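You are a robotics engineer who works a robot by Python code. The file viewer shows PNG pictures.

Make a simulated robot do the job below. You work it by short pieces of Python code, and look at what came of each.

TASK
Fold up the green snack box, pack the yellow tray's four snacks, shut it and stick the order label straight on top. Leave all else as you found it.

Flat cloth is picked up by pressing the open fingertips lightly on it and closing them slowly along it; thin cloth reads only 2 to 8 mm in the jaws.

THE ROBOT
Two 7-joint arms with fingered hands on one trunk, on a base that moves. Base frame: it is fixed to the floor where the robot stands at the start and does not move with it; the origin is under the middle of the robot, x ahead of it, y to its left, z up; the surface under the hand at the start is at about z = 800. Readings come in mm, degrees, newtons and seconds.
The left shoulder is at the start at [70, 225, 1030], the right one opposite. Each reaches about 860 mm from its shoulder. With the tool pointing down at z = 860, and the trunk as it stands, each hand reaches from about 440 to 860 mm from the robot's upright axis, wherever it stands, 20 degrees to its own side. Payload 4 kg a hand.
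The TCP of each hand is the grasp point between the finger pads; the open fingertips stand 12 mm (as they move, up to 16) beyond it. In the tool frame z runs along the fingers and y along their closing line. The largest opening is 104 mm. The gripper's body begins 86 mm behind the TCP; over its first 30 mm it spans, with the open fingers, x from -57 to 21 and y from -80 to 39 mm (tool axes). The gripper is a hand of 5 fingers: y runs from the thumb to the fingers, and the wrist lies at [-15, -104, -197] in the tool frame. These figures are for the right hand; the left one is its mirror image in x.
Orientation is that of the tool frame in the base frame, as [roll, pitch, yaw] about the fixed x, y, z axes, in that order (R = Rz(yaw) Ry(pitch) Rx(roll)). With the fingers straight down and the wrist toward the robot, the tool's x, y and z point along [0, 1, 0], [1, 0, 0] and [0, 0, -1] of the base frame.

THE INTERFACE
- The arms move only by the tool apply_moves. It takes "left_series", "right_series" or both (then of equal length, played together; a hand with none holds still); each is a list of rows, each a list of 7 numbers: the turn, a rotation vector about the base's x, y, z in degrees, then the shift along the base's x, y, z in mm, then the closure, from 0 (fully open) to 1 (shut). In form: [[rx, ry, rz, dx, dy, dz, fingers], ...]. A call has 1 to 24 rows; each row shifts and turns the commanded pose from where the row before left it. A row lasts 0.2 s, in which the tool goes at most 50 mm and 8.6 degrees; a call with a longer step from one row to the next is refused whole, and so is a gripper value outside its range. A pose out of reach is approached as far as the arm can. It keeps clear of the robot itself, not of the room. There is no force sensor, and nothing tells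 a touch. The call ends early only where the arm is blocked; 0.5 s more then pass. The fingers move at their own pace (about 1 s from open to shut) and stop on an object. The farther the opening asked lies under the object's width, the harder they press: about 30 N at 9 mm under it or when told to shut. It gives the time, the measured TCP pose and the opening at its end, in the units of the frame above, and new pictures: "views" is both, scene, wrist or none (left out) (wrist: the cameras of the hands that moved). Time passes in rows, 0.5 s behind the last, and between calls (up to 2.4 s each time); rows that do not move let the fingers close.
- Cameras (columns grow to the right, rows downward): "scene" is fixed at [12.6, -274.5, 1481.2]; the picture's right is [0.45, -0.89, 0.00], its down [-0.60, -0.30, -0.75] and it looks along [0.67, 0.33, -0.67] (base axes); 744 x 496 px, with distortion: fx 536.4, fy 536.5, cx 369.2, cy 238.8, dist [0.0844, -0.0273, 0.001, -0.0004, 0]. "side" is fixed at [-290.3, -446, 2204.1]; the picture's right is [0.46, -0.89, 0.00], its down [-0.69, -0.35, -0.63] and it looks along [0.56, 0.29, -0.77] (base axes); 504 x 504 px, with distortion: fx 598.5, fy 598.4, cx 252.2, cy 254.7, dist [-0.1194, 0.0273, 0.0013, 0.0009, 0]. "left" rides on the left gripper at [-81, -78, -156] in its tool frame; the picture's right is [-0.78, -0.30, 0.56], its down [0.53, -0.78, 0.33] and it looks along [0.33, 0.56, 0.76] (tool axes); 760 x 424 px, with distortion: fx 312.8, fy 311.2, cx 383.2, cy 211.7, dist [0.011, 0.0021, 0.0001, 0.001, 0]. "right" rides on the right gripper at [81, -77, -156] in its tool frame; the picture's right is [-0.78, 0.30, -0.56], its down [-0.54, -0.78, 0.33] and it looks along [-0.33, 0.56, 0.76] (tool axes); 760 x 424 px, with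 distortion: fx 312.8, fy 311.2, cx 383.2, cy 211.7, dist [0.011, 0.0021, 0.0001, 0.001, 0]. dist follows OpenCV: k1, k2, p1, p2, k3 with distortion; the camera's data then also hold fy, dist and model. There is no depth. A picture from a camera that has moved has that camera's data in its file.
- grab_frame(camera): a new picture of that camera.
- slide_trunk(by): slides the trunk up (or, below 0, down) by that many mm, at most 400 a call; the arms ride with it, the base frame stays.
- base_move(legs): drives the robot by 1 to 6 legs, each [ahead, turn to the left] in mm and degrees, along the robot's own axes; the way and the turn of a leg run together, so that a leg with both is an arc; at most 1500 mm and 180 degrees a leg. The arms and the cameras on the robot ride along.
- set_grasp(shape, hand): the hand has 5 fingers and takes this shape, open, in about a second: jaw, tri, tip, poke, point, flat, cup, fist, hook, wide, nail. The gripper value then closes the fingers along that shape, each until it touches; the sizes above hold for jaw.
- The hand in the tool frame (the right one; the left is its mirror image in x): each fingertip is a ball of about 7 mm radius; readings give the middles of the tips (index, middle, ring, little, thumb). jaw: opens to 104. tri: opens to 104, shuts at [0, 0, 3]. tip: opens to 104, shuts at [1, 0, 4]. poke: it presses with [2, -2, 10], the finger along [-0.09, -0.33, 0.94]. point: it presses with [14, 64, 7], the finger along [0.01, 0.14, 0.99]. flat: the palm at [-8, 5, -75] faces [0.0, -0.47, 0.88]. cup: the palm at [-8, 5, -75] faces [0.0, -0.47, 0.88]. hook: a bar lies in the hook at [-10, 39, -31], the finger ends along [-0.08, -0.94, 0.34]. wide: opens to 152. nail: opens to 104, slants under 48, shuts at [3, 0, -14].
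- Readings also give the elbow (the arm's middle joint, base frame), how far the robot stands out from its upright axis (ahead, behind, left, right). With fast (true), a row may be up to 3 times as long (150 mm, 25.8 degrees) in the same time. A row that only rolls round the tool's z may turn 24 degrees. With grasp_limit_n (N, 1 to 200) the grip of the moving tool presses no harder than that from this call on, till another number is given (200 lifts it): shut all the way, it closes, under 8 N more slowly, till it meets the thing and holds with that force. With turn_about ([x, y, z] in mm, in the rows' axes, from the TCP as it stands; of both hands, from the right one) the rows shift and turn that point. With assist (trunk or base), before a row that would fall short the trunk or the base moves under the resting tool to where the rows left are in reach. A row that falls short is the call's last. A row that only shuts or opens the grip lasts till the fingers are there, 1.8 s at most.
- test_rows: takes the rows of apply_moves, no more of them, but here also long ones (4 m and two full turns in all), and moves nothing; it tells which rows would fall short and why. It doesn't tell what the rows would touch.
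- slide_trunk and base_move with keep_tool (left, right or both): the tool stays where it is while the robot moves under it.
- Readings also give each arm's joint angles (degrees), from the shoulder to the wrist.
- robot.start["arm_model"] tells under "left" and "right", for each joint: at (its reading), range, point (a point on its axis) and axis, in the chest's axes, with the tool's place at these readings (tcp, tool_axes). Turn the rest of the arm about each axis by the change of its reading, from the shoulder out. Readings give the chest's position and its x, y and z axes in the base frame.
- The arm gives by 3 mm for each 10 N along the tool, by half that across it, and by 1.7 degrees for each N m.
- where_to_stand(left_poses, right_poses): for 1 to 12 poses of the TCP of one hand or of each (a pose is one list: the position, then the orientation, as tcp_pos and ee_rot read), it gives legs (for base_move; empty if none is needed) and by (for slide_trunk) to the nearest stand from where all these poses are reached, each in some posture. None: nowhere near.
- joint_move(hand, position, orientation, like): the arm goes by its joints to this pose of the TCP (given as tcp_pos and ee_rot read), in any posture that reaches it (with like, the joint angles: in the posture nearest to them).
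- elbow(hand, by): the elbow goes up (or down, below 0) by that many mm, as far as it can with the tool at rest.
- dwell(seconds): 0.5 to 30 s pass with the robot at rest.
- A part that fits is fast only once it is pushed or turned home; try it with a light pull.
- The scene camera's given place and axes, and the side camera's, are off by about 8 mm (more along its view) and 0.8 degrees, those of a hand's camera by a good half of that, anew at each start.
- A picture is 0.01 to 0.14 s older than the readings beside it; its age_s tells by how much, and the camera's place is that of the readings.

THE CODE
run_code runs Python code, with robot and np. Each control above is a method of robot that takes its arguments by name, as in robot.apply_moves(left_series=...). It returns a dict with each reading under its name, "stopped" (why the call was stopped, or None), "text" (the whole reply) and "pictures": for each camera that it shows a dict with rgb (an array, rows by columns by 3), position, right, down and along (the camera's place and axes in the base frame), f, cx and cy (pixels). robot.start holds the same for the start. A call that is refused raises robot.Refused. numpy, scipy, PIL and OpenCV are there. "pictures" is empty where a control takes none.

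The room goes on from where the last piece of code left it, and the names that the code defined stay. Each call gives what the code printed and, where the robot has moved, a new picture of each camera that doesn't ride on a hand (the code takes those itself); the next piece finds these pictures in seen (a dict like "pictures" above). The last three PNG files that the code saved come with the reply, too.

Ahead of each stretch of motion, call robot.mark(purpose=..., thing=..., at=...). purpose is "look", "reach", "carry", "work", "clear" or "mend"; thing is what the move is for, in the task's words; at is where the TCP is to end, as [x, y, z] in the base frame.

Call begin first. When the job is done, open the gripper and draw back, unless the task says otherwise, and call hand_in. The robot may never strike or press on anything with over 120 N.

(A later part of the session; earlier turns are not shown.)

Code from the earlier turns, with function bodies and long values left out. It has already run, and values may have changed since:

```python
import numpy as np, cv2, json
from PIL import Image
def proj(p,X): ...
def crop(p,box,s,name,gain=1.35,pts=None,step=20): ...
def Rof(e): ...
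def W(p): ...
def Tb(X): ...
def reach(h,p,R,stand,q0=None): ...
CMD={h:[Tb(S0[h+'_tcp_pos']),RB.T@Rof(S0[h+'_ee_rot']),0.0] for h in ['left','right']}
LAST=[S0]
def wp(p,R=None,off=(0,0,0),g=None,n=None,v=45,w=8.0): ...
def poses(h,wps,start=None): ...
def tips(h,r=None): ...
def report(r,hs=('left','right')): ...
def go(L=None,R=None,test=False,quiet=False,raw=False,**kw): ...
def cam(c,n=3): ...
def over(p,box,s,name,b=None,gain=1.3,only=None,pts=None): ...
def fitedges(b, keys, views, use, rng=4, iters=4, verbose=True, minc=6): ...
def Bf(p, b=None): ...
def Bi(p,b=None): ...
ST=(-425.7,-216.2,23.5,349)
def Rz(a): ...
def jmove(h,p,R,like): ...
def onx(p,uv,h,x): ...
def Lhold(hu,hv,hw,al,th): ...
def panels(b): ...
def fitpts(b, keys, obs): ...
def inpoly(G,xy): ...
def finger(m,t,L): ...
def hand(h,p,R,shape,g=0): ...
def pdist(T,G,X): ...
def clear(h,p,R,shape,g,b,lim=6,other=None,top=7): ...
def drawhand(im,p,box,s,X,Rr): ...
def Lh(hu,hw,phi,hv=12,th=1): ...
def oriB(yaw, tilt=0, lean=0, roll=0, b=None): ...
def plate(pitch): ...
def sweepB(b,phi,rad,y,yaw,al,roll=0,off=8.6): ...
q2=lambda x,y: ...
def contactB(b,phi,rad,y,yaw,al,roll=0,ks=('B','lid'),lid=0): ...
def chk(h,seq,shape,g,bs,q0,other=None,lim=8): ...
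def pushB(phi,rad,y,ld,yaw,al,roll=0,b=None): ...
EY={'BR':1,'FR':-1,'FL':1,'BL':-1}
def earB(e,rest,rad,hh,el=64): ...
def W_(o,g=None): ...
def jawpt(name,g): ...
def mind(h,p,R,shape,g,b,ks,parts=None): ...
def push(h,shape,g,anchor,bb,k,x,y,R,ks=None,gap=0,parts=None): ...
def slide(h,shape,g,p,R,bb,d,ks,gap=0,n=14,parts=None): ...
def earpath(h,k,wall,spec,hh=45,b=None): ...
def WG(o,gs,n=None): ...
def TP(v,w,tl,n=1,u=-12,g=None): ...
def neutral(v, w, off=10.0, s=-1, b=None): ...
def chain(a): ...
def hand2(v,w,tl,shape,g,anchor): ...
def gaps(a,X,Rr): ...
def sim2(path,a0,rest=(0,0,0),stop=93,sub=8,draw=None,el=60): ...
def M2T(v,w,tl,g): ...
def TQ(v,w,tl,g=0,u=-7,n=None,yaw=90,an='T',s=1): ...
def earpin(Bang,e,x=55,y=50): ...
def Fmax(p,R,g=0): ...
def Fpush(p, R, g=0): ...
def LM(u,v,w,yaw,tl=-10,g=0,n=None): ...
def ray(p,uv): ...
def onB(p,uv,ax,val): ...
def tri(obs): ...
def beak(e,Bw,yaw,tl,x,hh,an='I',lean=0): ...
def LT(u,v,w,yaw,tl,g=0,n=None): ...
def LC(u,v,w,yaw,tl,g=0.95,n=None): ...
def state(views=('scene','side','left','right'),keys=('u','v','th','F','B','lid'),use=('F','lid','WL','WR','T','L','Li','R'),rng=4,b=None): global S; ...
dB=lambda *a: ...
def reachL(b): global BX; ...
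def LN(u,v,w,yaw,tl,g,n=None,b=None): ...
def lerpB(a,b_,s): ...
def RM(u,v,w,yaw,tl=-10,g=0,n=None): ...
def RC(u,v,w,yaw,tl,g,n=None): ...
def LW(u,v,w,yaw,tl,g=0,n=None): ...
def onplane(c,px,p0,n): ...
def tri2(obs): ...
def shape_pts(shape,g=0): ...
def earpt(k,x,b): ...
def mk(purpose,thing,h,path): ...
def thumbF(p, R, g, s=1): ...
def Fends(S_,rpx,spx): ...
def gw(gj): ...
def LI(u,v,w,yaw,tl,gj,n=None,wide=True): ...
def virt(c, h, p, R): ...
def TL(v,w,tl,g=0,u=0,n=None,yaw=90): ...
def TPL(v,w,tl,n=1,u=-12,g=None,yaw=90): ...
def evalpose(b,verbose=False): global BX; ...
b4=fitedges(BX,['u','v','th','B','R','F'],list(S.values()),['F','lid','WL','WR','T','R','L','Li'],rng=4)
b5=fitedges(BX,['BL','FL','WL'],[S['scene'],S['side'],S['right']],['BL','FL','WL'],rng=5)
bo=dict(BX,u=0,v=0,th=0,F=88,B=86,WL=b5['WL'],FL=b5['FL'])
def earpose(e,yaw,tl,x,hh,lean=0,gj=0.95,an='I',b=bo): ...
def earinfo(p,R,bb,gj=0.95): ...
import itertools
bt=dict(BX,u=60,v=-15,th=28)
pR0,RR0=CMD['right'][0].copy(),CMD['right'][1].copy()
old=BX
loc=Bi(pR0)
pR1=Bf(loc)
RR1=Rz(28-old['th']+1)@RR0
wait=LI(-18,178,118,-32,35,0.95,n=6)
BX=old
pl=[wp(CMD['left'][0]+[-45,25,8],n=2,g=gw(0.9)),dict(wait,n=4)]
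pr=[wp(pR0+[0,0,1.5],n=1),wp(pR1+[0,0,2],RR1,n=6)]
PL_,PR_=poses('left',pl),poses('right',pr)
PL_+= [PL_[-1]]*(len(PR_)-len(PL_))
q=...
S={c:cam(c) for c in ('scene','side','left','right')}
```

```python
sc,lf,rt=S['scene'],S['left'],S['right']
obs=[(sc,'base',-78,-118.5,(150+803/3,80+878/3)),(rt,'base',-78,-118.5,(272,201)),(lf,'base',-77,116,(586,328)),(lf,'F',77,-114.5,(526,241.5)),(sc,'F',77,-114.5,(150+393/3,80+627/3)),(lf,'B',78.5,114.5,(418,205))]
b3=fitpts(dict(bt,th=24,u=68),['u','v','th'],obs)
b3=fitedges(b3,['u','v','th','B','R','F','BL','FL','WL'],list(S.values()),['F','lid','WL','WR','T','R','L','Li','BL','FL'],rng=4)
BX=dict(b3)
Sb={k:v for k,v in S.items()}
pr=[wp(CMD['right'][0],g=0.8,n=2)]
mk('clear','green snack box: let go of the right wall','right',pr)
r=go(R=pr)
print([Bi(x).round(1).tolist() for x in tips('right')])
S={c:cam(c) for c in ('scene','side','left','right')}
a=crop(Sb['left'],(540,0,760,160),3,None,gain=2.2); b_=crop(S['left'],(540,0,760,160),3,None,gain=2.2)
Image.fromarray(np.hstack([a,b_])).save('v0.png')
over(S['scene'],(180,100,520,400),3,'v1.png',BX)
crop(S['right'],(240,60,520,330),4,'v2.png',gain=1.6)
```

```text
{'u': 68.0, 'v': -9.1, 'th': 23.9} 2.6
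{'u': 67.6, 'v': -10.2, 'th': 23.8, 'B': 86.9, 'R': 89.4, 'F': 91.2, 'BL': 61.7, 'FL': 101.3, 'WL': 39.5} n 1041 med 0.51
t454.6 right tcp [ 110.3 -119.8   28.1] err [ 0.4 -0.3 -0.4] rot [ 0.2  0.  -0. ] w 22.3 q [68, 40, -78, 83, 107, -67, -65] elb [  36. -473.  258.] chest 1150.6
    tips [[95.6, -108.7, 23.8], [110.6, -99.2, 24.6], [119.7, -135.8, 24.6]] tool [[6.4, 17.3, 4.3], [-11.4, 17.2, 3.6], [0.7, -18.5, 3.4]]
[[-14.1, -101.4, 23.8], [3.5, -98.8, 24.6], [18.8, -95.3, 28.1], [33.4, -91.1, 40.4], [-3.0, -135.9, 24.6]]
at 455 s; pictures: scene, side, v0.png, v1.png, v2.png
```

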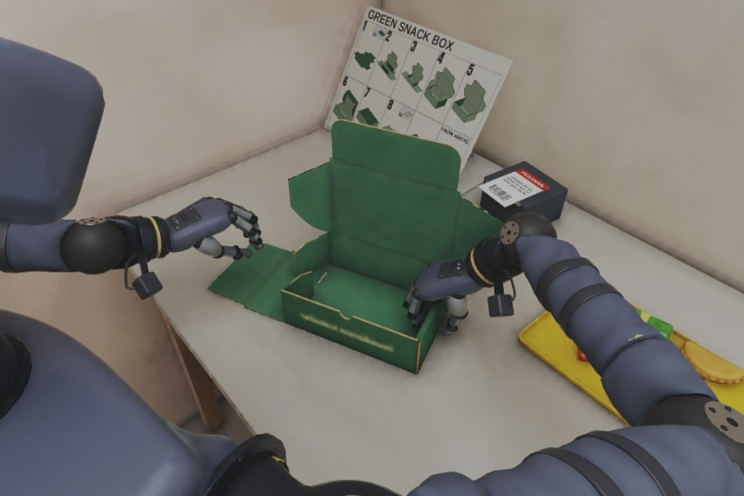

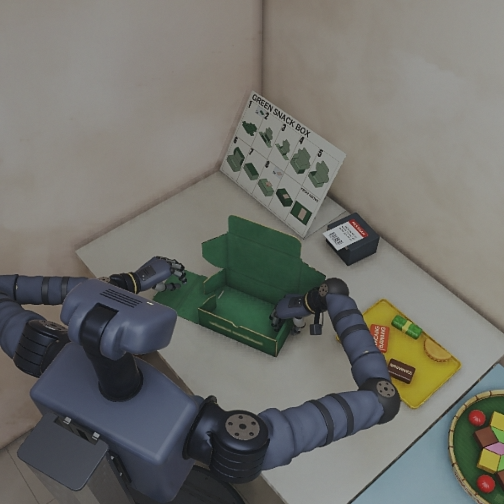

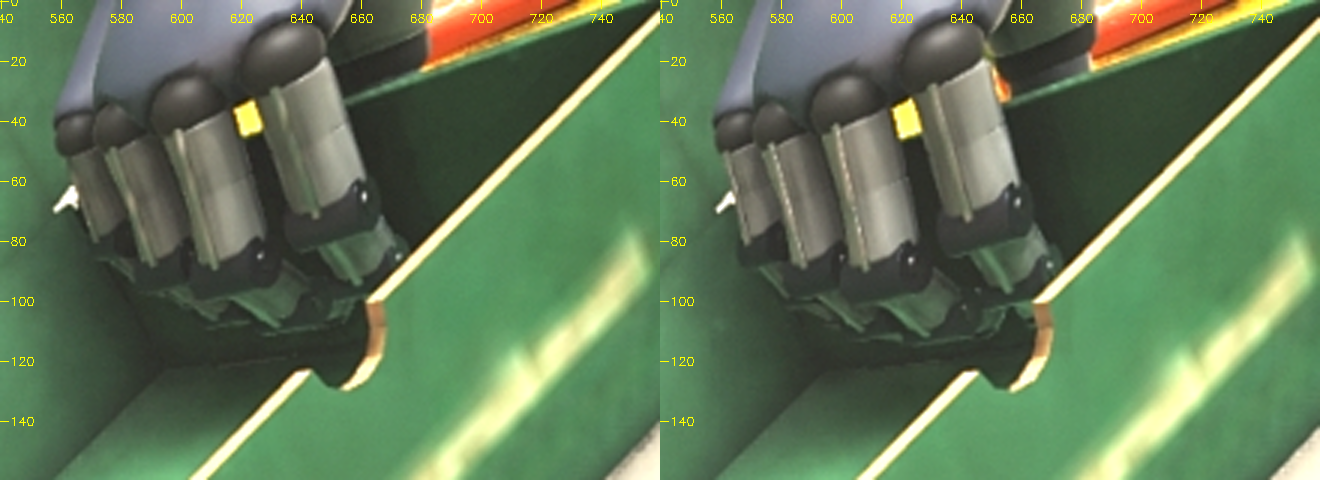

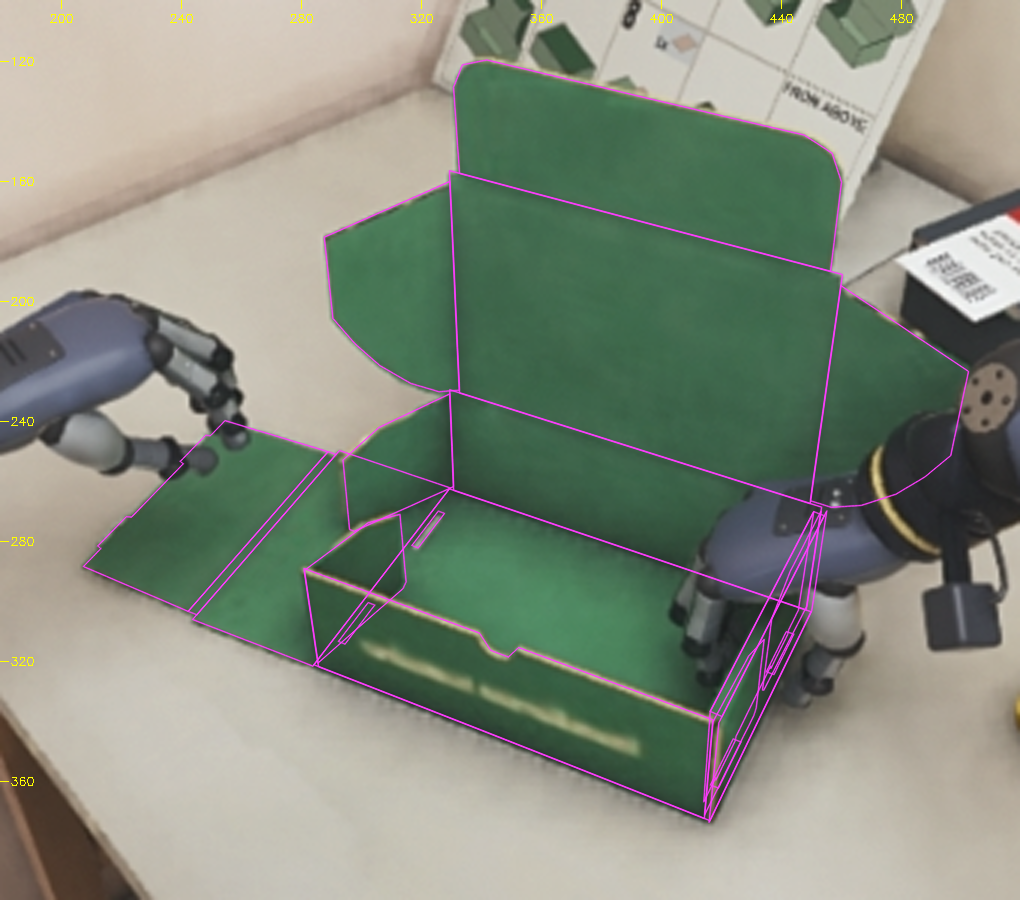

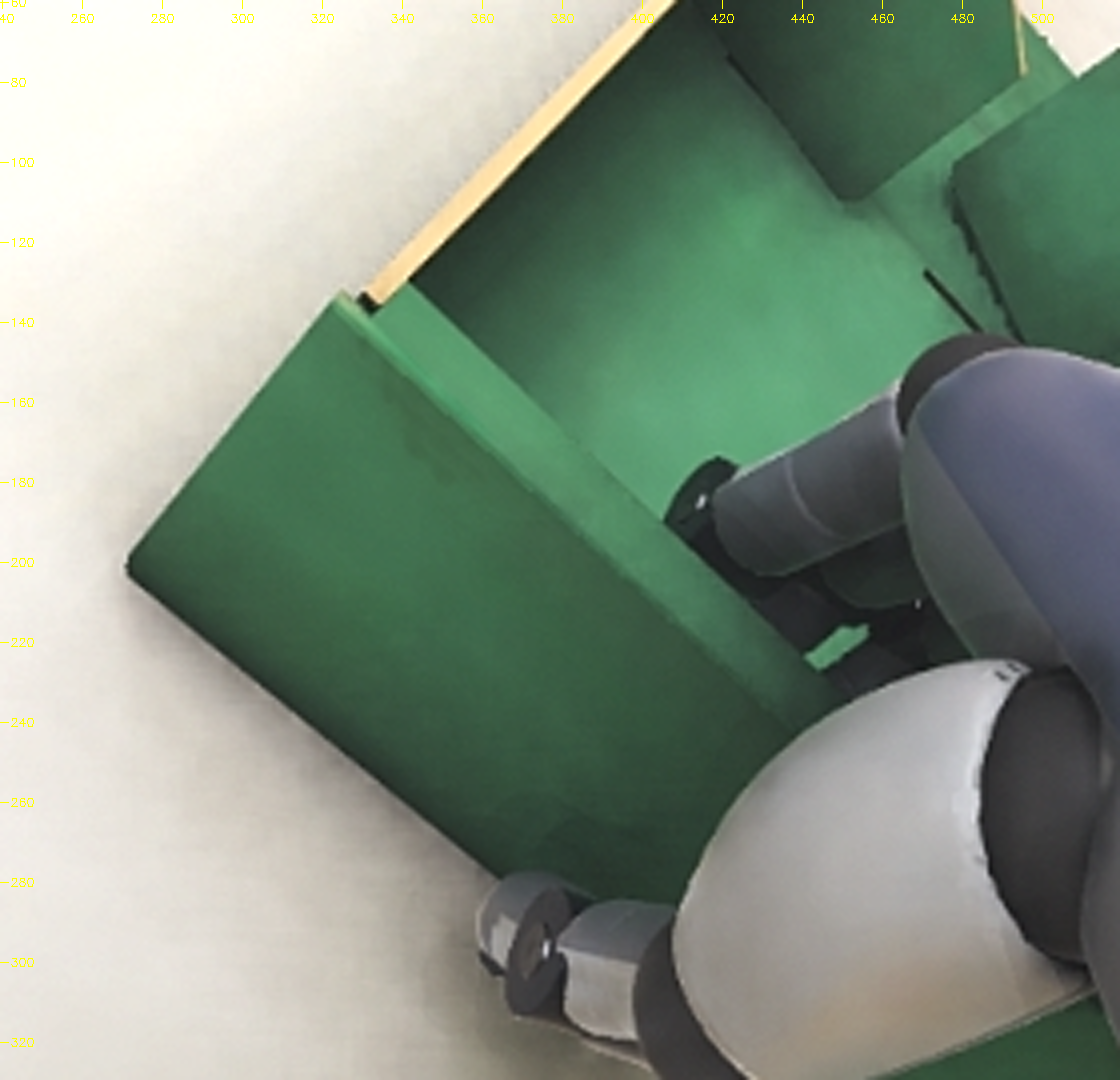

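```python
HOLD=RC(5,-35,13,90,0,0.9); OH=hand('right',HOLD['p'],HOLD['R'],'jaw',0.9)
print('holder',clear('right',HOLD['p'],HOLD['R'],'jaw',0.9,BX,lim=12))
es=[62,75,90,105,120,135,146,156]
cands=[]
for e in es:
    cs=[]
    for yaw,tl,x,hh in itertools.product((-45,-37,-30,-22,-15,-7,0,8),(25,32,40),(56,),(57,)):
        p,R,bb=earpose(e,yaw,tl,x,hh,b=BX); nm,loc,cl=earinfo(p,R,bb)
        N,X,Rr=hand('left',p,R,'jaw',0.95); cl['R']=float((np.linalg.norm(X[:,None]-OH[1][None],axis=2)-OH[2][None]-Rr[:,None]).min())-12
        ok=loc[0]>42 and loc[0]<68 and abs(loc[1])<min(72,72.5-(loc[0]-48.5)*0.51)-3
        if ok: cs.append((min(cl.values()),min(cl,key=cl.get),yaw,tl,p,R,nm,loc))
    cands.append(cs)
best=[(-min(c[0],9),[c]) for c in cands[0]]
for cs in cands[1:]:
    nb=[]
    for c in cs:
        o=min(((s+(-min(c[0],9))+0.02*((c[2]-pt[-1][2])**2+(c[3]-pt[-1][3])**2),pt+[c]) for s,pt in best),key=lambda t:t[0]); nb.append(o)
    best=nb
s,pt=min(best,key=lambda t:t[0]); q=np.array(LAST[0]['left_joint angles'],float)
for e,c in zip(es,pt):
    q,ep,er,_=reach('left',c[4],c[5],ST,q); print(e,round(c[0],1),c[1],c[2],c[3],c[6],c[7][:2].round(0),'index',Bi(c[4]+c[5]@(jawpt('I',.95)*[-1,1,1])).round(1),q.round(0),round(ep,1))
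```

```text
holder middletip/base:-1 indextip/base:-1 thumbtip/base:0 thumbtip/table:2 middletip/table:2 indextip/table:2 ringtip/base:3
62 0.6 WL -15 25 indextip [ 55. -66.] index [ 35.  148.9  61.3] [ 45.  52. -66. 120.   7. -53.  65.] 0.0
75 5.1 WL 0 25 indextip [ 55. -66.] index [ 28.4 137.8  61.6] [ 42.  42. -66. 121.  -3. -76.  73.] 0.0
90 1.2 FL 8 25 indextip [ 55. -66.] index [ 24.1 123.6  61.9] [ 42.  35. -66. 120.  -8. -88.  76.] 0.0
105 13.7 FL -22 40 indextip [ 56. -57.] index [ 23.9 107.9  61.9] [ 38.  51. -69. 119. -23. -42.  81.] 0.0
120 0.7 FL -22 40 indextip [ 56. -57.] index [27.5 93.6 61.7] [ 38.  48. -70. 118. -22. -44.  80.] 0.0
135 3.1 FL 0 40 indextip [ 56. -57.] index [34.7 80.7 61.3] [ 35.  32. -69. 116. -30. -75.  78.] 0.0
146 11.3 FL 0 40 indextip [ 56. -57.] index [42.  72.7 60.9] [ 36.  30. -69. 114. -30. -74.  78.] 0.2
156 16.5 B 0 40 indextip [ 56. -57.] index [49.8 66.7 60.5] [ 37.  29. -69. 112. -29. -74.  78.] 0.1
at 455 s; pictures: none, as the robot has not moved
```

```python
cands=[]
TT={}
for e in es:
    cs=[]
    for yaw,tl,(x,hh),lean in itertools.product((-45,-35,-25,-15,-5,5),(35,42,50),((57,60),(62,57),(62,52)),(0,)):
        p,R,bb=earpose(e,yaw,tl,x,hh,lean=lean,b=BX); nm,loc,cl=earinfo(p,R,bb)
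        N,X,Rr=hand('left',p,R,'jaw',0.95); cl['R']=float((np.linalg.norm(X[:,None]-OH[1][None],axis=2)-OH[2][None]-Rr[:,None]).min())-12
        ok=nm.startswith('index') and loc[0]>42 and loc[0]<68 and abs(loc[1])<min(72,72.5-(loc[0]-48.5)*0.51)-1
        if ok: cs.append((min(cl.values()),min(cl,key=cl.get),yaw,tl,p,R,nm,loc,x,hh))
    cands.append(cs)
best=[(-min(c[0],10),[c]) for c in cands[0]]
for cs in cands[1:]:
    nb=[]
    for c in cs:
        o=min(((s+(-min(c[0],10))+0.02*((c[2]-pt[-1][2])**2+(c[3]-pt[-1][3])**2+2*(c[8]-pt[-1][8])**2+2*(c[9]-pt[-1][9])**2),pt+[c]) for s,pt in best),key=lambda t:t[0]); nb.append(o)
    best=nb
s,pt=min(best,key=lambda t:t[0]); q=np.array(LAST[0]['left_joint angles'],float)
for e,c in zip(es,pt):
    q,ep,er,_=reach('left',c[4],c[5],ST,q); print(e,round(c[0],1),c[1],c[2],c[3],c[6],c[7][:2].round(0),'index',Bi(c[4]+c[5]@(jawpt('I',.95)*[-1,1,1])).round(1),q.round(0),round(ep,1))
```

```text
62 18.8 WL -25 42 indextip [ 64. -61.] index [ 29.6 152.   56.6] [ 28.  56. -57. 116. -26. -28.  83.] 0.0
75 16.7 WL -25 42 indextip [ 64. -61.] index [ 22.3 139.2  56.9] [ 28.  54. -58. 117. -26. -30.  82.] 0.0
90 19.6 WL -25 42 indextip [ 64. -61.] index [ 17.9 122.9  57.2] [ 28.  52. -60. 118. -26. -33.  80.] 0.0
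105 12.6 FL -25 42 indextip [ 62. -57.] index [ 18.1 106.4  62.2] [ 30.  50. -61. 118. -24. -35.  78.] 0.0
120 3.5 FL -25 42 indextip [ 57. -60.] index [26.8 93.1 64.7] [ 32.  48. -62. 117. -23. -37.  76.] 0.0
135 4.4 FL -5 42 indextip [ 62. -57.] index [30.5 76.5 61.5] [ 28.  32. -62. 117. -33. -65.  74.] 0.1
146 12.4 FL -5 42 indextip [ 62. -57.] index [38.6 67.7 61.1] [ 29.  30. -62. 115. -33. -65.  74.] 0.0
156 13.6 F -5 42 indextip [ 62. -57.] index [47.4 61.2 60.6] [ 30.  29. -62. 113. -32. -64.  74.] 0.2
at 455 s; pictures: none, as the robot has not moved
```

```python
cR=Bi(CMD['right'][0]); print(cR.round(1))
pr=[RC(cR[0],cR[1]+3,62,97,0,0.78,n=1),RC(cR[0]+2,cR[1]+8,102,95,0,0.78,n=1),RC(2,-65,104,92,0,0.85,n=1),RC(5,-38,70,90,0,0.9,n=1),RC(5,-35,24,90,0,0.9,n=1),RC(5,-35,12,90,0,0.9,n=1),RC(5,-35,3,90,0,0.9,n=1)]
st=LI(35,166,60,-25,42,0.95,n=2)
pl=[LI(10,176,95,-28,39,0.95,n=3),st]
sweep=[wp(c[4],c[5],g=gw(0.95),n=1) for c in pt]
back=[LI(30,72,74,-10,40,0.95,n=1),LI(8,95,108,-20,33,0.95,n=2)]
for (p,R,g) in poses('right',pr): print('R',Bi(p).round(0),clear('right',p,R,'jaw',g,BX,lim=6))
for i,(p,R,g) in enumerate(poses('left',pl+sweep+back)):
    e=([62]*5+es+[135,105,90])[i]; c=virt(S['left'],'left',p,R); o=Bi(Tb(c['position']))
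    print('L',Bi(p).round(0),clear('left',p,R,'jaw',0.95,dict(BX,BL=e),lim=8,other=OH,top=4),'| cam',o.round(0),[(proj(c,W(Bf((u,-112,4)))).round(0).ravel().tolist(),round(float(4+(-78-u)/(o[0]-u)*(o[2]-4)))) for u in (-35,41)])
```

```text
[  -5.4 -117.1   28.5]
R [  -5. -114.   62.] 
R [  -3. -109.  102.] 
R [  2. -65. 104.] 
R [  5. -38.  70.] 
R [  5. -35.  24.] 
R [  5. -35.  12.] indextip/base:-2 middletip/base:-2 thumbtip/base:-1 indextip/table:1 middletip/table:1 ringtip/base:2 thumbtip/table:2
R [  5. -35.   3.] middletip/base:-8 middletip/table:-8 indextip/table:-8 thumbtip/base:-7 ringtip/base:-7 thumbtip/table:-7 indextip/base:-6
L [-29. 185. 108.]  | cam [-201.  186.  185.] [([750.0, 95.0], 51), ([642.0, 113.0], 93)]
L [-13. 186. 100.]  | cam [-185.  188.  174.] [([784.0, 84.0], 53), ([661.0, 107.0], 93)]
L [  4. 186.  92.]  | cam [-170.  189.  162.] [([825.0, 69.0], 54), ([682.0, 99.0], 93)]
L [ 16. 181.  74.]  | cam [-159.  180.  140.] [([875.0, 39.0], 51), ([704.0, 82.0], 85)]
L [ 29. 176.  57.]  | cam [-149.  171.  118.] [([-10000.0, -10000.0], 47), ([727.0, 62.0], 76)]
L [ 23. 162.  53.] index/BL:0 indextip/BL:0 thumbtip/BL:7 | cam [-154.  157.  115.] [([893.0, 17.0], 44), ([702.0, 72.0], 72)]
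L [ 16. 149.  53.] indextip/BL:0 index/BL:1 | cam [-161.  144.  115.] [([849.0, 40.0], 42), ([679.0, 86.0], 70)]
L [ 12. 132.  54.] indextip/BL:0 index/BL:1 | cam [-166.  128.  116.] [([812.0, 63.0], 41), ([658.0, 100.0], 68)]
L [ 12. 116.  59.] indextip/BL:0 index/BL:5 | cam [-165.  112.  121.] [([794.0, 90.0], 42), ([646.0, 119.0], 71)]
L [ 20. 103.  61.] indextip/BL:0 thumbtip/FL:3 thenar/FL:4 thumb/FL:4 | cam [-157.   98.  123.] [([804.0, 105.0], 46), ([646.0, 130.0], 76)]
L [21. 83. 58.] indextip/BL:0 thumb/FL:4 thumbtip/FL:5 index/BL:5 | cam [-144.   19.  120.] [([-10000.0, -10000.0], 50), ([747.0, 132.0], 79)]
L [29. 75. 58.] indextip/BL:0 middle/BL:4 middletip/BL:4 index/BL:6 | cam [-136.   10.  120.] [([-10000.0, -10000.0], 53), ([744.0, 144.0], 82)]
L [38. 68. 57.] indextip/BL:0 middle/BL:1 middletip/BL:1 index/BL:6 | cam [-127.    3.  119.] [([-10000.0, -10000.0], 58), ([747.0, 153.0], 86)]
L [21. 80. 71.] indextip/BL:0 thumbtip/FL:6 thumb/FL:6 middletip/BL:6 | cam [-147.   29.  138.] [([939.0, 172.0], 56), ([710.0, 152.0], 89)]
L [11. 92. 88.] thumbtip/FL:4 thumb/FL:4 thumbtip/BL:7 | cam [-157.   55.  165.] [([858.0, 166.0], 61), ([682.0, 152.0], 101)]
L [  0. 104. 106.]  | cam [-165.   80.  192.] [([791.0, 161.0], 66), ([652.0, 151.0], 113)]
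at 455 s; pictures: none, as the robot has not moved
```

```python
PR_=poses('right',pr); PL_=poses('left',pl)
mk('reach','green snack box: hold its floor down','right',pr)
r=go(L=PL_[:3],R=PR_[:3],raw=True)
S={c:cam(c) for c in ('scene','side','left','right')}; SL=cam('left',8)
crop(SL,(600,0,760,160),6,'v0.png',gain=2.6,step=10)
b3=fitedges(BX,['u','v','th','B','R','F','BL','FL'],list(S.values()),['F','lid','WL','WR','T','R','L','Li','BL','FL'],rng=4)
over(S['scene'],(180,100,520,400),3,'v1.png',b3)
crop(S['right'],(0,0,760,424),2,'v2.png',gain=1.5)
```

```text
t455.8 left tcp [ -6.3 162.   93.3] err [-2.6  0.3  1.3] rot [-0.  -0.   0.1] w 2.9 q [35, 67, -61, 123, -13, -26, 79] elb [-486.  328.  234.] chest 1148.1
    tips [[4.7, 154.8, 96.3], [5.5, 172.5, 96.4], [-12.4, 163.3, 84.6]] tool [[-6.3, 10.8, 4.9], [11.4, 10.5, 4.5], [0.9, -10.3, 2.9]]
t455.8 right tcp [ 96.3 -69.  104.4] err [ 0.6 -0.1  0.4] rot [-0.1  0.  -0.1] w 16.8 q [77, 36, -79, 88, 105, -66, -47] elb [  51. -448.  286.] chest 1148.1
    tips [[86.3, -59.3, 101.5], [99.8, -52.9, 99.7], [101.2, -79.5, 104.0]] tool [[4.8, 13.1, 2.9], [-10.2, 13.0, 4.7], [0.1, -11.6, 0.4]]
{'u': 67.5, 'v': -11.2, 'th': 23.7, 'B': 87.1, 'R': 88.7, 'F': 92.8, 'BL': 61.6, 'FL': 102.7} n 1066 med 0.5
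at 456 s; pictures: scene, side, v0.png, v1.png, v2.png
```

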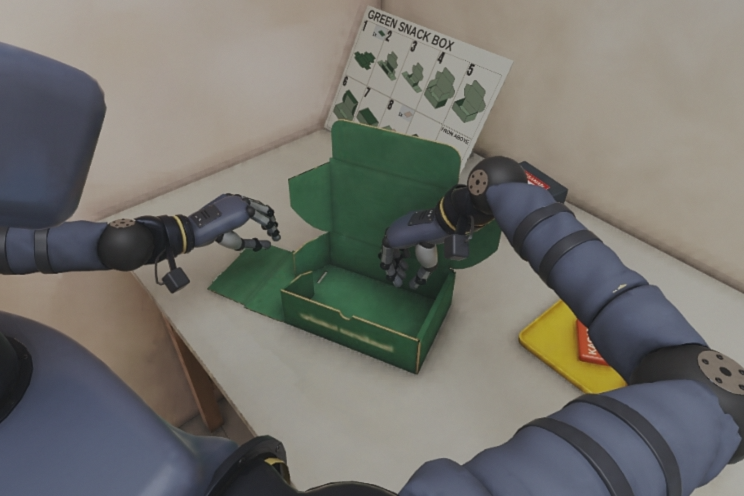

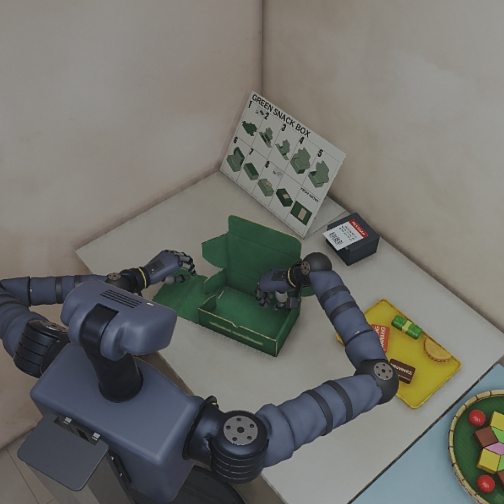

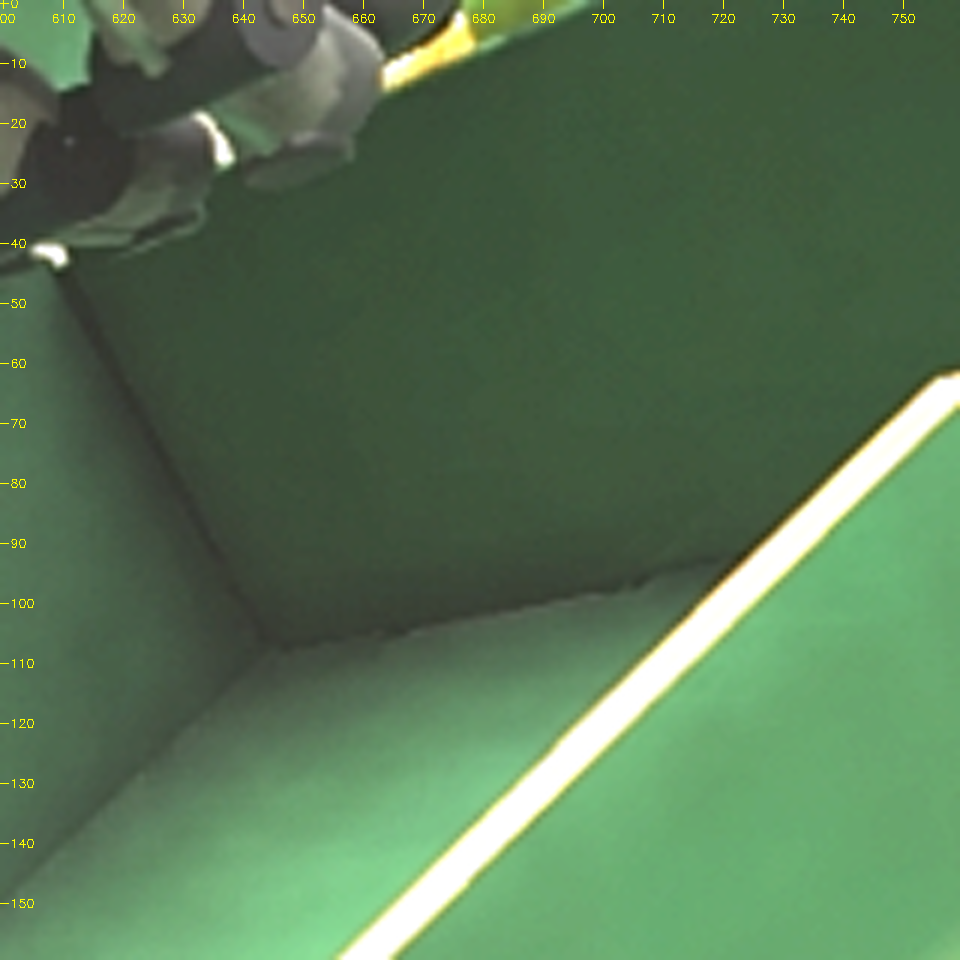

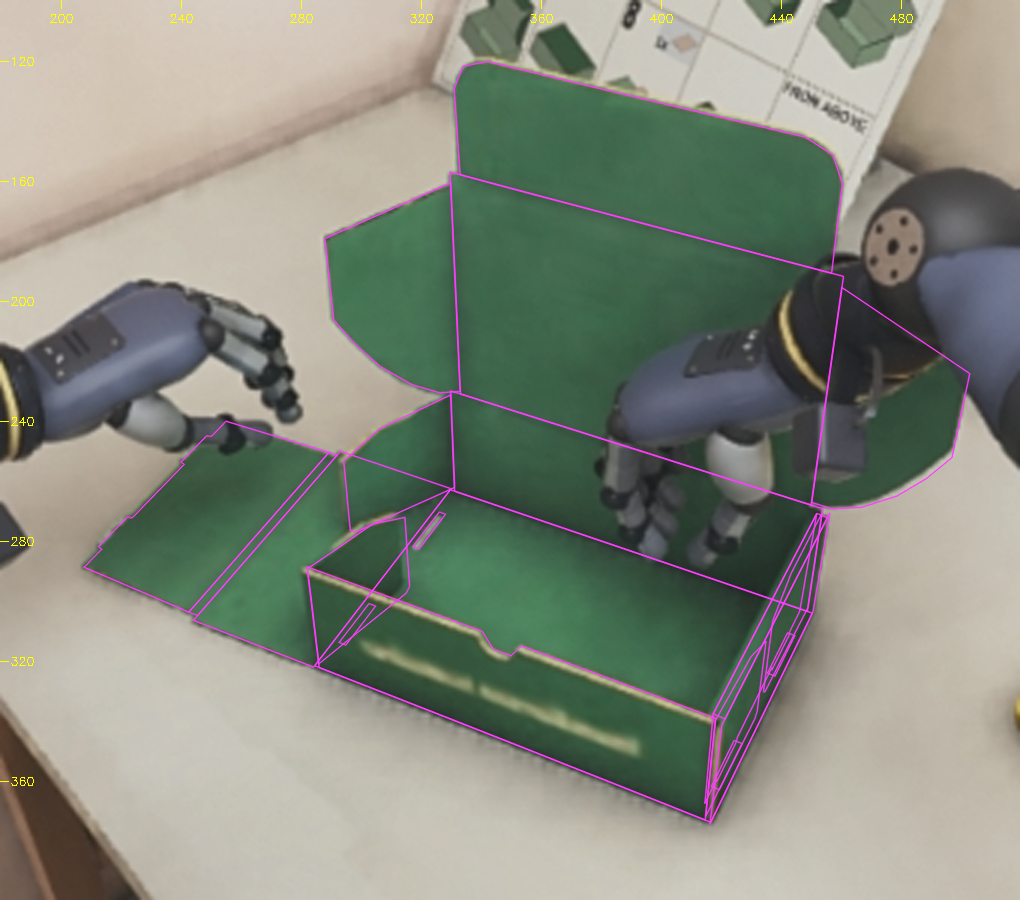

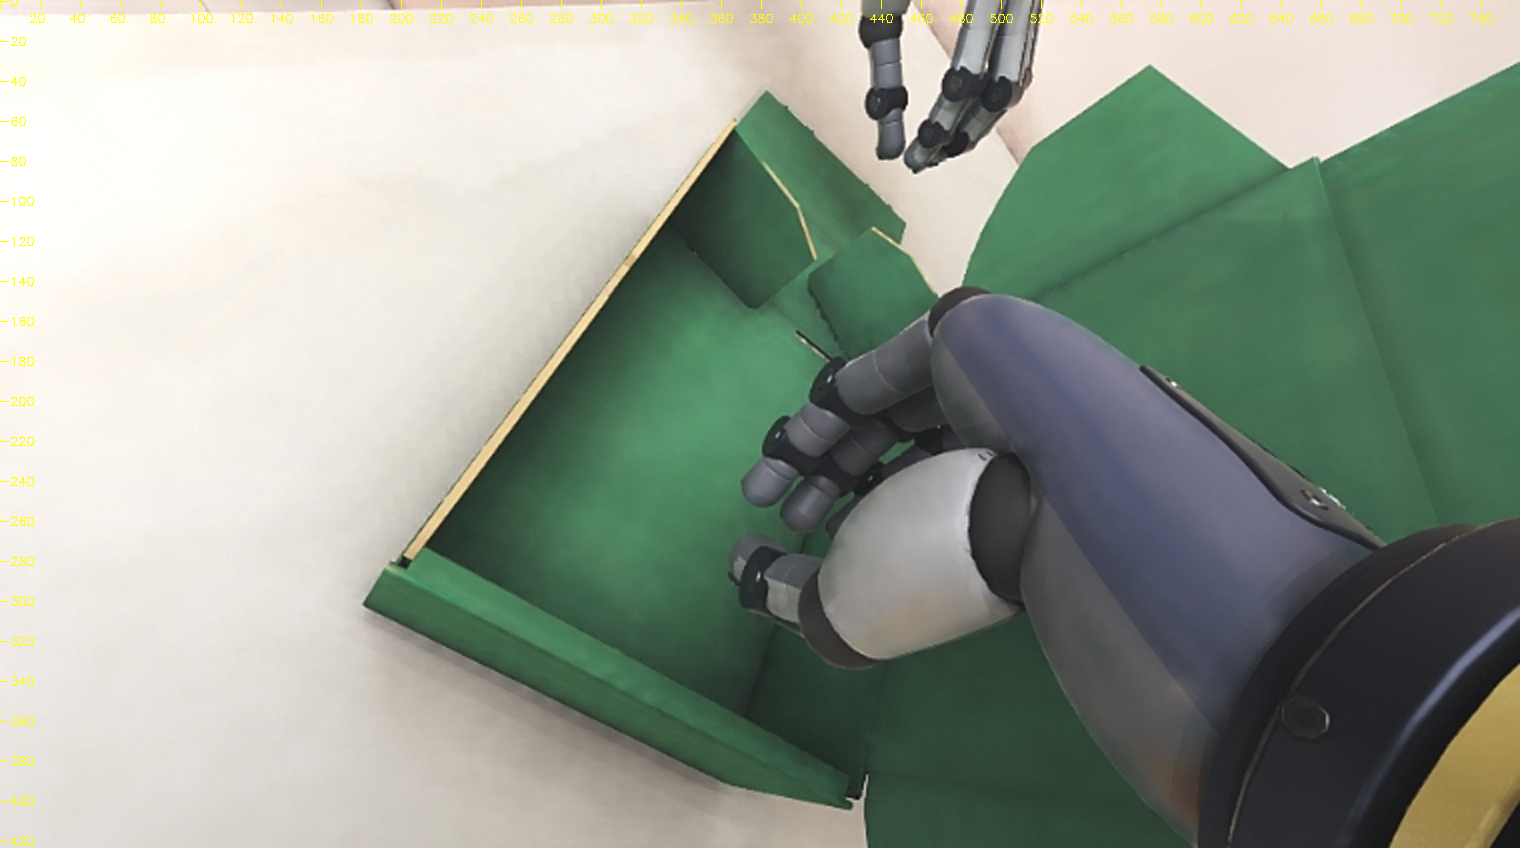

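```python
BX=dict(BX,F=91.5,FL=102)
pr2=[RC(5,-38,70,90,0,0.9,n=1),RC(5,-35,24,90,0,0.9,n=1),RC(5,-35,12,90,0,0.9,n=1),RC(5,-35,3,90,0,0.9,n=1)]
offL=dB(2,-1,-1.5)
def sh(ks,d): return [dict(k,p=k['p']+d) for k in ks]
hover=dict(TPL(300,32,4),n=None,g=gw(0.6),v=48,w=8.4)
pl2=sh([LI(22,172,78,-26,41,0.95,n=2),LI(34,163,59,-25,42,0.95,n=2)]+sweep+[LI(30,72,75,-10,40,0.95,n=1),LI(10,88,110,-18,34,0.95,n=2)],offL)+[LC(-8,175,105,-48,22,g=gw(0.8)),hover]
PL_=poses('left',pl2); print(len(PL_))
q=np.array(LAST[0]['left_joint angles'],float)
for (p,R,g) in PL_[14:]:
    q,ep,er,_=reach('left',p,R,ST,q); print(Bi(p).round(0),q.round(0),round(ep,1),clear('left',p,R,'jaw',(g-0.316)/0.684,dict(BX,BL=90),lim=10,other=OH,top=4))
robot.mark(purpose='work',thing='green snack box: crease the back-left ear',at=[float(x) for x in W(pt[-1][4]).round(0)])
r=go(L=PL_[:12],R=poses('right',pr2),raw=True)
S={c:cam(c) for c in ('scene','side','left','right')}
b3=fitedges(BX,['u','v','th'],list(S.values()),['F','lid','WL','WR','T','R','L','Li'],rng=4)
over(S['scene'],(180,100,520,400),3,'v1.png',dict(b3,BL=155))
over(S['left'],(0,0,760,424),2,'v2.png',dict(b3,BL=155),gain=1.3)
```

```text
25
[  4.  96. 106.] [ 45.  46. -68. 127.  -5. -60.  69.] 0.0 
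[  1. 116. 106.] [ 49.  54. -69. 126.   6. -48.  64.] 0.0 
[ -2. 135. 106.] [ 55.  60. -73. 124.  20. -36.  55.] 0.1 little/WL:7 littletip/WL:7 ring/WL:8 ringtip/WL:10
[ -5. 155. 105.] [ 65.  65. -82. 121.  40. -26.  38.] 0.0 ring/WL:4 ringtip/WL:9
[ -8. 175. 105.] [ 80.  67. -98. 116.  73. -18.   7.] 0.0 middle/WL:9
[ -8. 189.  91.] [  82.   67. -100.  110.  102.  -21.  -26.] 0.0 
[ -9. 204.  76.] [ 79.  66. -96. 105. 116. -29. -45.] 0.0 
[-10. 220.  62.] [ 76.  64. -93.  99. 122. -37. -57.] 0.0 
[-11. 236.  47.] [ 75.  62. -92.  94. 125. -46. -67.] 0.1 
[-12. 252.  33.] [ 75.  60. -92.  88. 126. -54. -74.] 0.0 
[-13. 269.  19.] [ 75.  57. -92.  82. 126. -61. -81.] 0.0 middletip/Li:6 indextip/Li:7 thumbtip/table:7 middletip/table:9
Traceback (most recent call last):
  File "code237", line 13, in <module>
    r=go(L=PL_[:12],R=poses('right',pr2),raw=True)
  File "code12", line 44, in go
    r=robot.apply_moves(**a,**kw)
Refused: row 10 steps farther than a row can; nothing moved
at 456 s; pictures: scene, side
```

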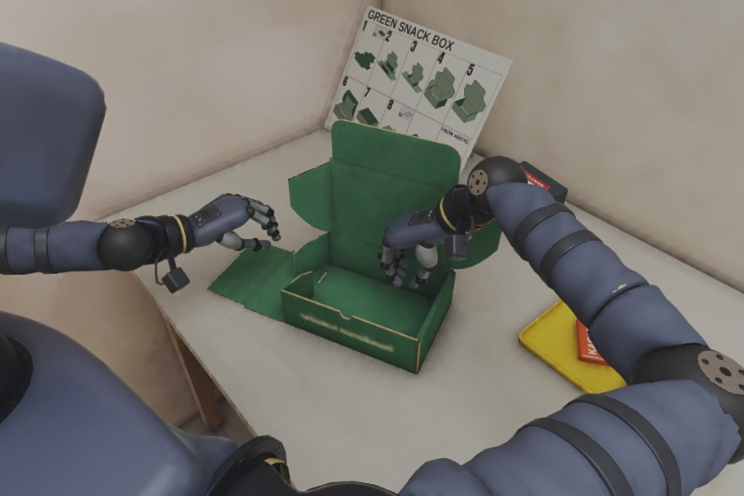

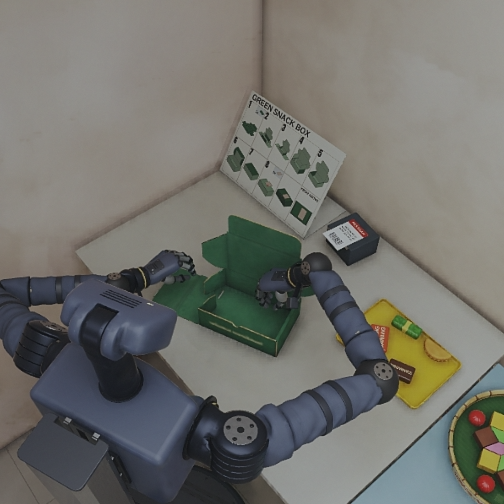

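```python
sweep=[wp(c[4],c[5],g=gw(0.95),w=8.4,v=48) for c in pt]
pl2=sh([LI(22,172,78,-26,41,0.95,n=2),LI(34,163,59,-25,42,0.95,n=2)]+sweep,offL)
PL_=poses('left',pl2); print(len(PL_))
for (p,R,g),e in zip(PL_[8:],[120,125,130,135,146,156]): print(Bi(p).round(0),clear('left',p-offL,R,'jaw',0.95,dict(BX,BL=e),lim=6,other=OH,top=4))
r=go(L=pl2,R=pr2)
S={c:cam(c) for c in ('scene','side','left','right')}
b3=fitedges(BX,['u','v','th'],list(S.values()),['F','lid','WL','WR','T','R','L','Li'],rng=4)
over(S['scene'],(180,100,520,400),3,'v1.png',dict(b3,BL=155))
over(S['left'],(0,0,760,424),2,'v2.png',dict(b3,BL=155),gain=1.3)
```

```text
14
[ 22. 102.  60.] indextip/BL:0 thumbtip/FL:4 thenar/FL:4 thumb/FL:5
[23. 95. 59.] thenar/FL:-9 thumb/FL:-6 thumbtip/FL:-5 indextip/BL:0
[23. 89. 58.] thumbtip/FL:-6 thenar/FL:-6 thumb/FL:-6 indextip/BL:-1
[23. 82. 57.] indextip/BL:0 thumbtip/FL:4 thumb/FL:4 index/BL:5
[31. 74. 56.] indextip/BL:0 middle/BL:4 middletip/BL:4 index/BL:6
[40. 67. 56.] indextip/BL:0 middle/BL:1 middletip/BL:1 index/BL:6
t459.8 left tcp [75.8 67.4 58.2] err [-1.6  0.1  2.6] rot [ 0.3 -0.3 -0.1] w 3.7 q [30, 28, -62, 112, -33, -64, 73] elb [-360.  213.   95.] chest 1149.4
    tips [[86.1, 64.5, 61.2], [82.3, 81.7, 62.0], [71.1, 66.0, 49.0]] tool [[-6.1, 8.6, 3.7], [11.4, 10.5, 4.5], [0.1, -9.8, 3.5]]
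t459.8 right tcp [ 87.  -40.4  14.5] err [ 0.6 -0.2 11.5] rot [-0.  -0.2 -0.1] w 9.9 q [69, 30, -82, 81, 100, -58, -49] elb [  40. -420.  245.] chest 1149.4
    tips [[76.6, -31.5, 10.8], [92.9, -24.8, 11.5], [92.9, -52.3, 12.1]] tool [[5.9, 12.3, 3.7], [-11.7, 11.9, 3.0], [-0.6, -13.3, 2.4]]
{'u': 67.5, 'v': -11.4, 'th': 23.9} n 694 med 0.5
at 460 s; pictures: scene, side, v1.png, v2.png
```

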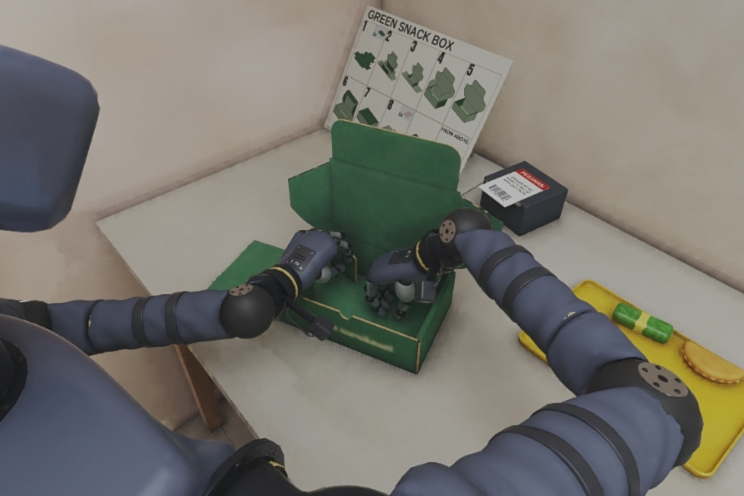

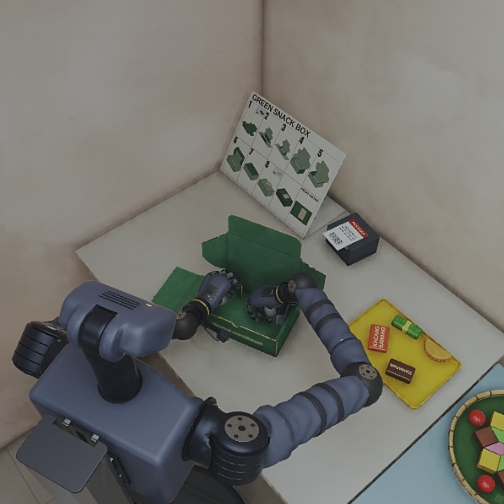

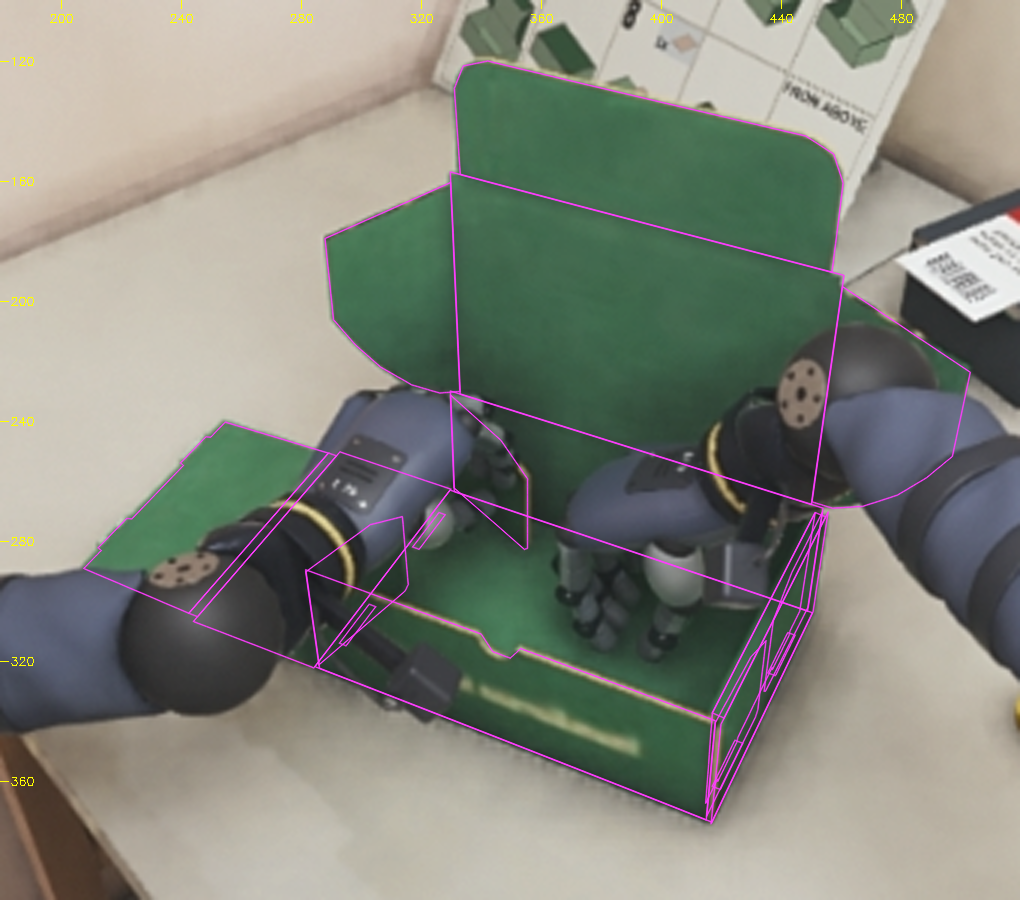

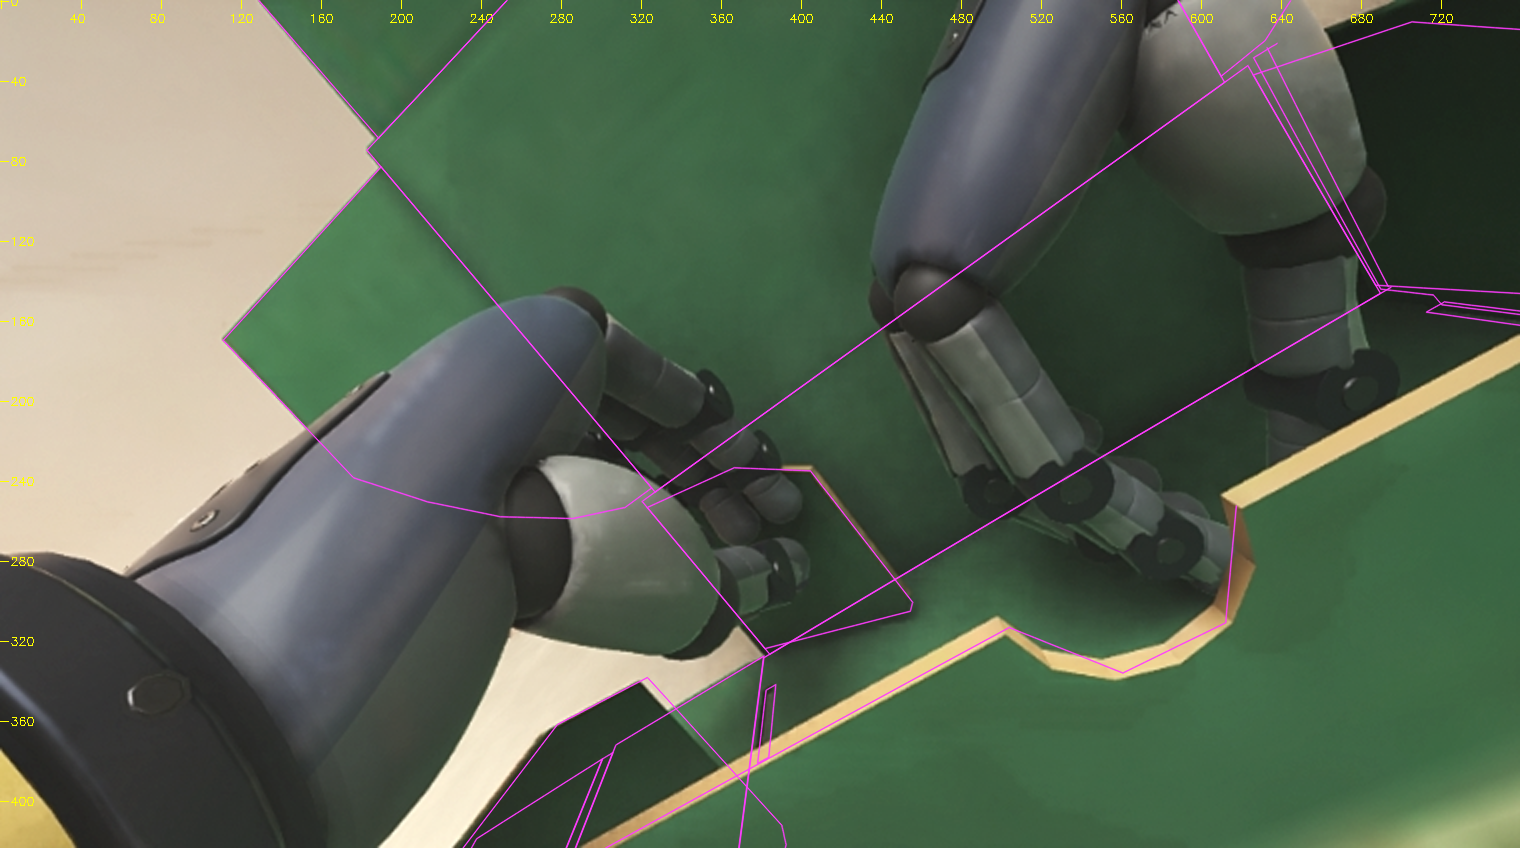

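```python
hover=dict(TPL(300,42,4),n=None,g=gw(0.6),v=48,w=8.4)
pl3=[LI(34,66,78,-5,40,0.95,n=1),LI(14,74,112,-10,35,0.95,n=1),LC(-24,170,118,-45,20,g=gw(0.85)),LC(-18,240,80,-72,10,g=gw(0.7)),hover]
PL_=poses('left',pl3); q=np.array(LAST[0]['left_joint angles'],float)
for (p,R,g),e in zip(PL_,[138,100]+[92]*20):
    q,ep,er,_=reach('left',p,R,ST,q); print(Bi(p).round(0),q.round(0),round(ep,1),clear('left',p,R,'jaw',(g-0.316)/0.684,dict(BX,BL=e),lim=10,other=OH,top=4))
```

```text
[25. 73. 75.] [ 31.  30. -61. 118. -27. -68.  69.] 0.0 indextip/BL:2 middletip/BL:5 thumbtip/BL:10
[  5.  82. 110.] [ 35.  35. -58. 126. -12. -71.  62.] 0.1 
[ -1.  99. 111.] [ 37.  43. -57. 128.  -1. -63.  58.] 0.0 
[ -7. 117. 113.] [ 39.  50. -56. 129.  12. -55.  53.] 0.0 
[-12. 135. 115.] [ 44.  57. -58. 127.  25. -46.  45.] 0.0 
[-18. 152. 116.] [ 50.  63. -62. 125.  42. -38.  33.] 0.2 
[-24. 170. 118.] [ 57.  67. -68. 121.  64. -33.  13.] 0.0 
[-23. 188. 108.] [ 60.  68. -71. 116.  84. -33.  -9.] 0.0 
[-21. 205.  99.] [ 61.  67. -70. 110.  99. -38. -28.] 0.0 
[-20. 222.  90.] [ 61.  66. -69. 104. 108. -45. -42.] 0.1 
[-18. 240.  80.] [ 61.  64. -69.  98. 113. -53. -53.] 0.1 
[-16. 249.  63.] [ 61.  62. -69.  93. 115. -59. -61.] 0.0 
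[-15. 259.  46.] [ 61.  59. -70.  88. 115. -64. -68.] 0.0 
[-13. 269.  29.] [ 61.  56. -70.  83. 115. -69. -75.] 0.0
at 460 s; pictures: none, as the robot has not moved
```

```python
mk('reach','green snack box: end of the left side flap','left',pl3)
r=go(L=pl3)
r=robot.set_grasp(shape='nail',hand='left'); CMD['left'][2]=0; report(r)
print(np.array(r['left_fingertips']))
S={c:cam(c) for c in ('scene','side','left','right')}
b3=fitedges(dict(BX,BL=92),['u','v','th','BL','FL','F','B'],list(S.values()),['F','lid','WL','WR','T','R','L','Li','BL','FL'],rng=5)
over(S['scene'],(140,100,520,400),3,'v0.png',b3)
over(S['left'],(0,0,760,424),2,'v1.png',b3,gain=1.2)
over(S['right'],(0,0,760,424),2,'v2.png',b3,gain=1.3)
```

```text
t463.1 left tcp [-56.1 231.2  30.5] err [-2.9  0.1  1.8] rot [-0.3 -0.3 -0.2] w 41.1 q [60, 57, -70, 83, 115, -69, -75] elb [-397.  334.  260.] chest 1149.9
    tips [[-50.2, 203.4, 28.8], [-35.2, 209.3, 29.3], [-67.4, 257.4, 25.1]] tool [[-5.7, 27.6, 3.8], [10.4, 28.2, 3.4], [0.1, -28.9, 3.2]]
t464.0 left tcp [-56.  231.2  30.8] err [-2.8  0.2  2.1] rot [-0.1 -0.2  0. ] w 91.7 q [61, 57, -70, 84, 115, -69, -75] elb [-397.  334.  260.] chest 1149.9
    tips [[-32.4, 178.0, 33.4], [-50.7, 241.4, 72.6], [-79.6, 284.5, 24.4]] tool [[0.2, 58.2, 1.7], [9.1, -4.1, -42.2], [-0.1, -58.6, 2.1]]
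t464.0 right tcp [ 87.8 -41.   13.6] err [ 1.5 -0.8 10.6] rot [-0.2 -0.5 -0.2] w 9.7 q [69, 30, -82, 81, 99, -58, -49] elb [  41. -419.  248.] chest 1149.9
    tips [[77.7, -32.1, 9.4], [93.8, -25.4, 10.6], [92.5, -51.7, 11.0]] tool [[5.7, 12.2, 4.1], [-11.7, 11.9, 3.0], [0.0, -11.7, 2.7]]
[[  0.2  58.2   1.7]
 [  9.1  -4.1 -42.2]
 [ 25.1  -7.2 -53.3]
 [ 36.   -8.5 -58.1]
 [ -0.1 -58.6   2.1]]
{'u': 67.0, 'v': -11.0, 'th': 23.7, 'BL': 83.9, 'FL': 102.4, 'F': 92.7, 'B': 87.1} n 1052 med 0.5
at 464 s; pictures: scene, side, v0.png, v1.png, v2.png
```

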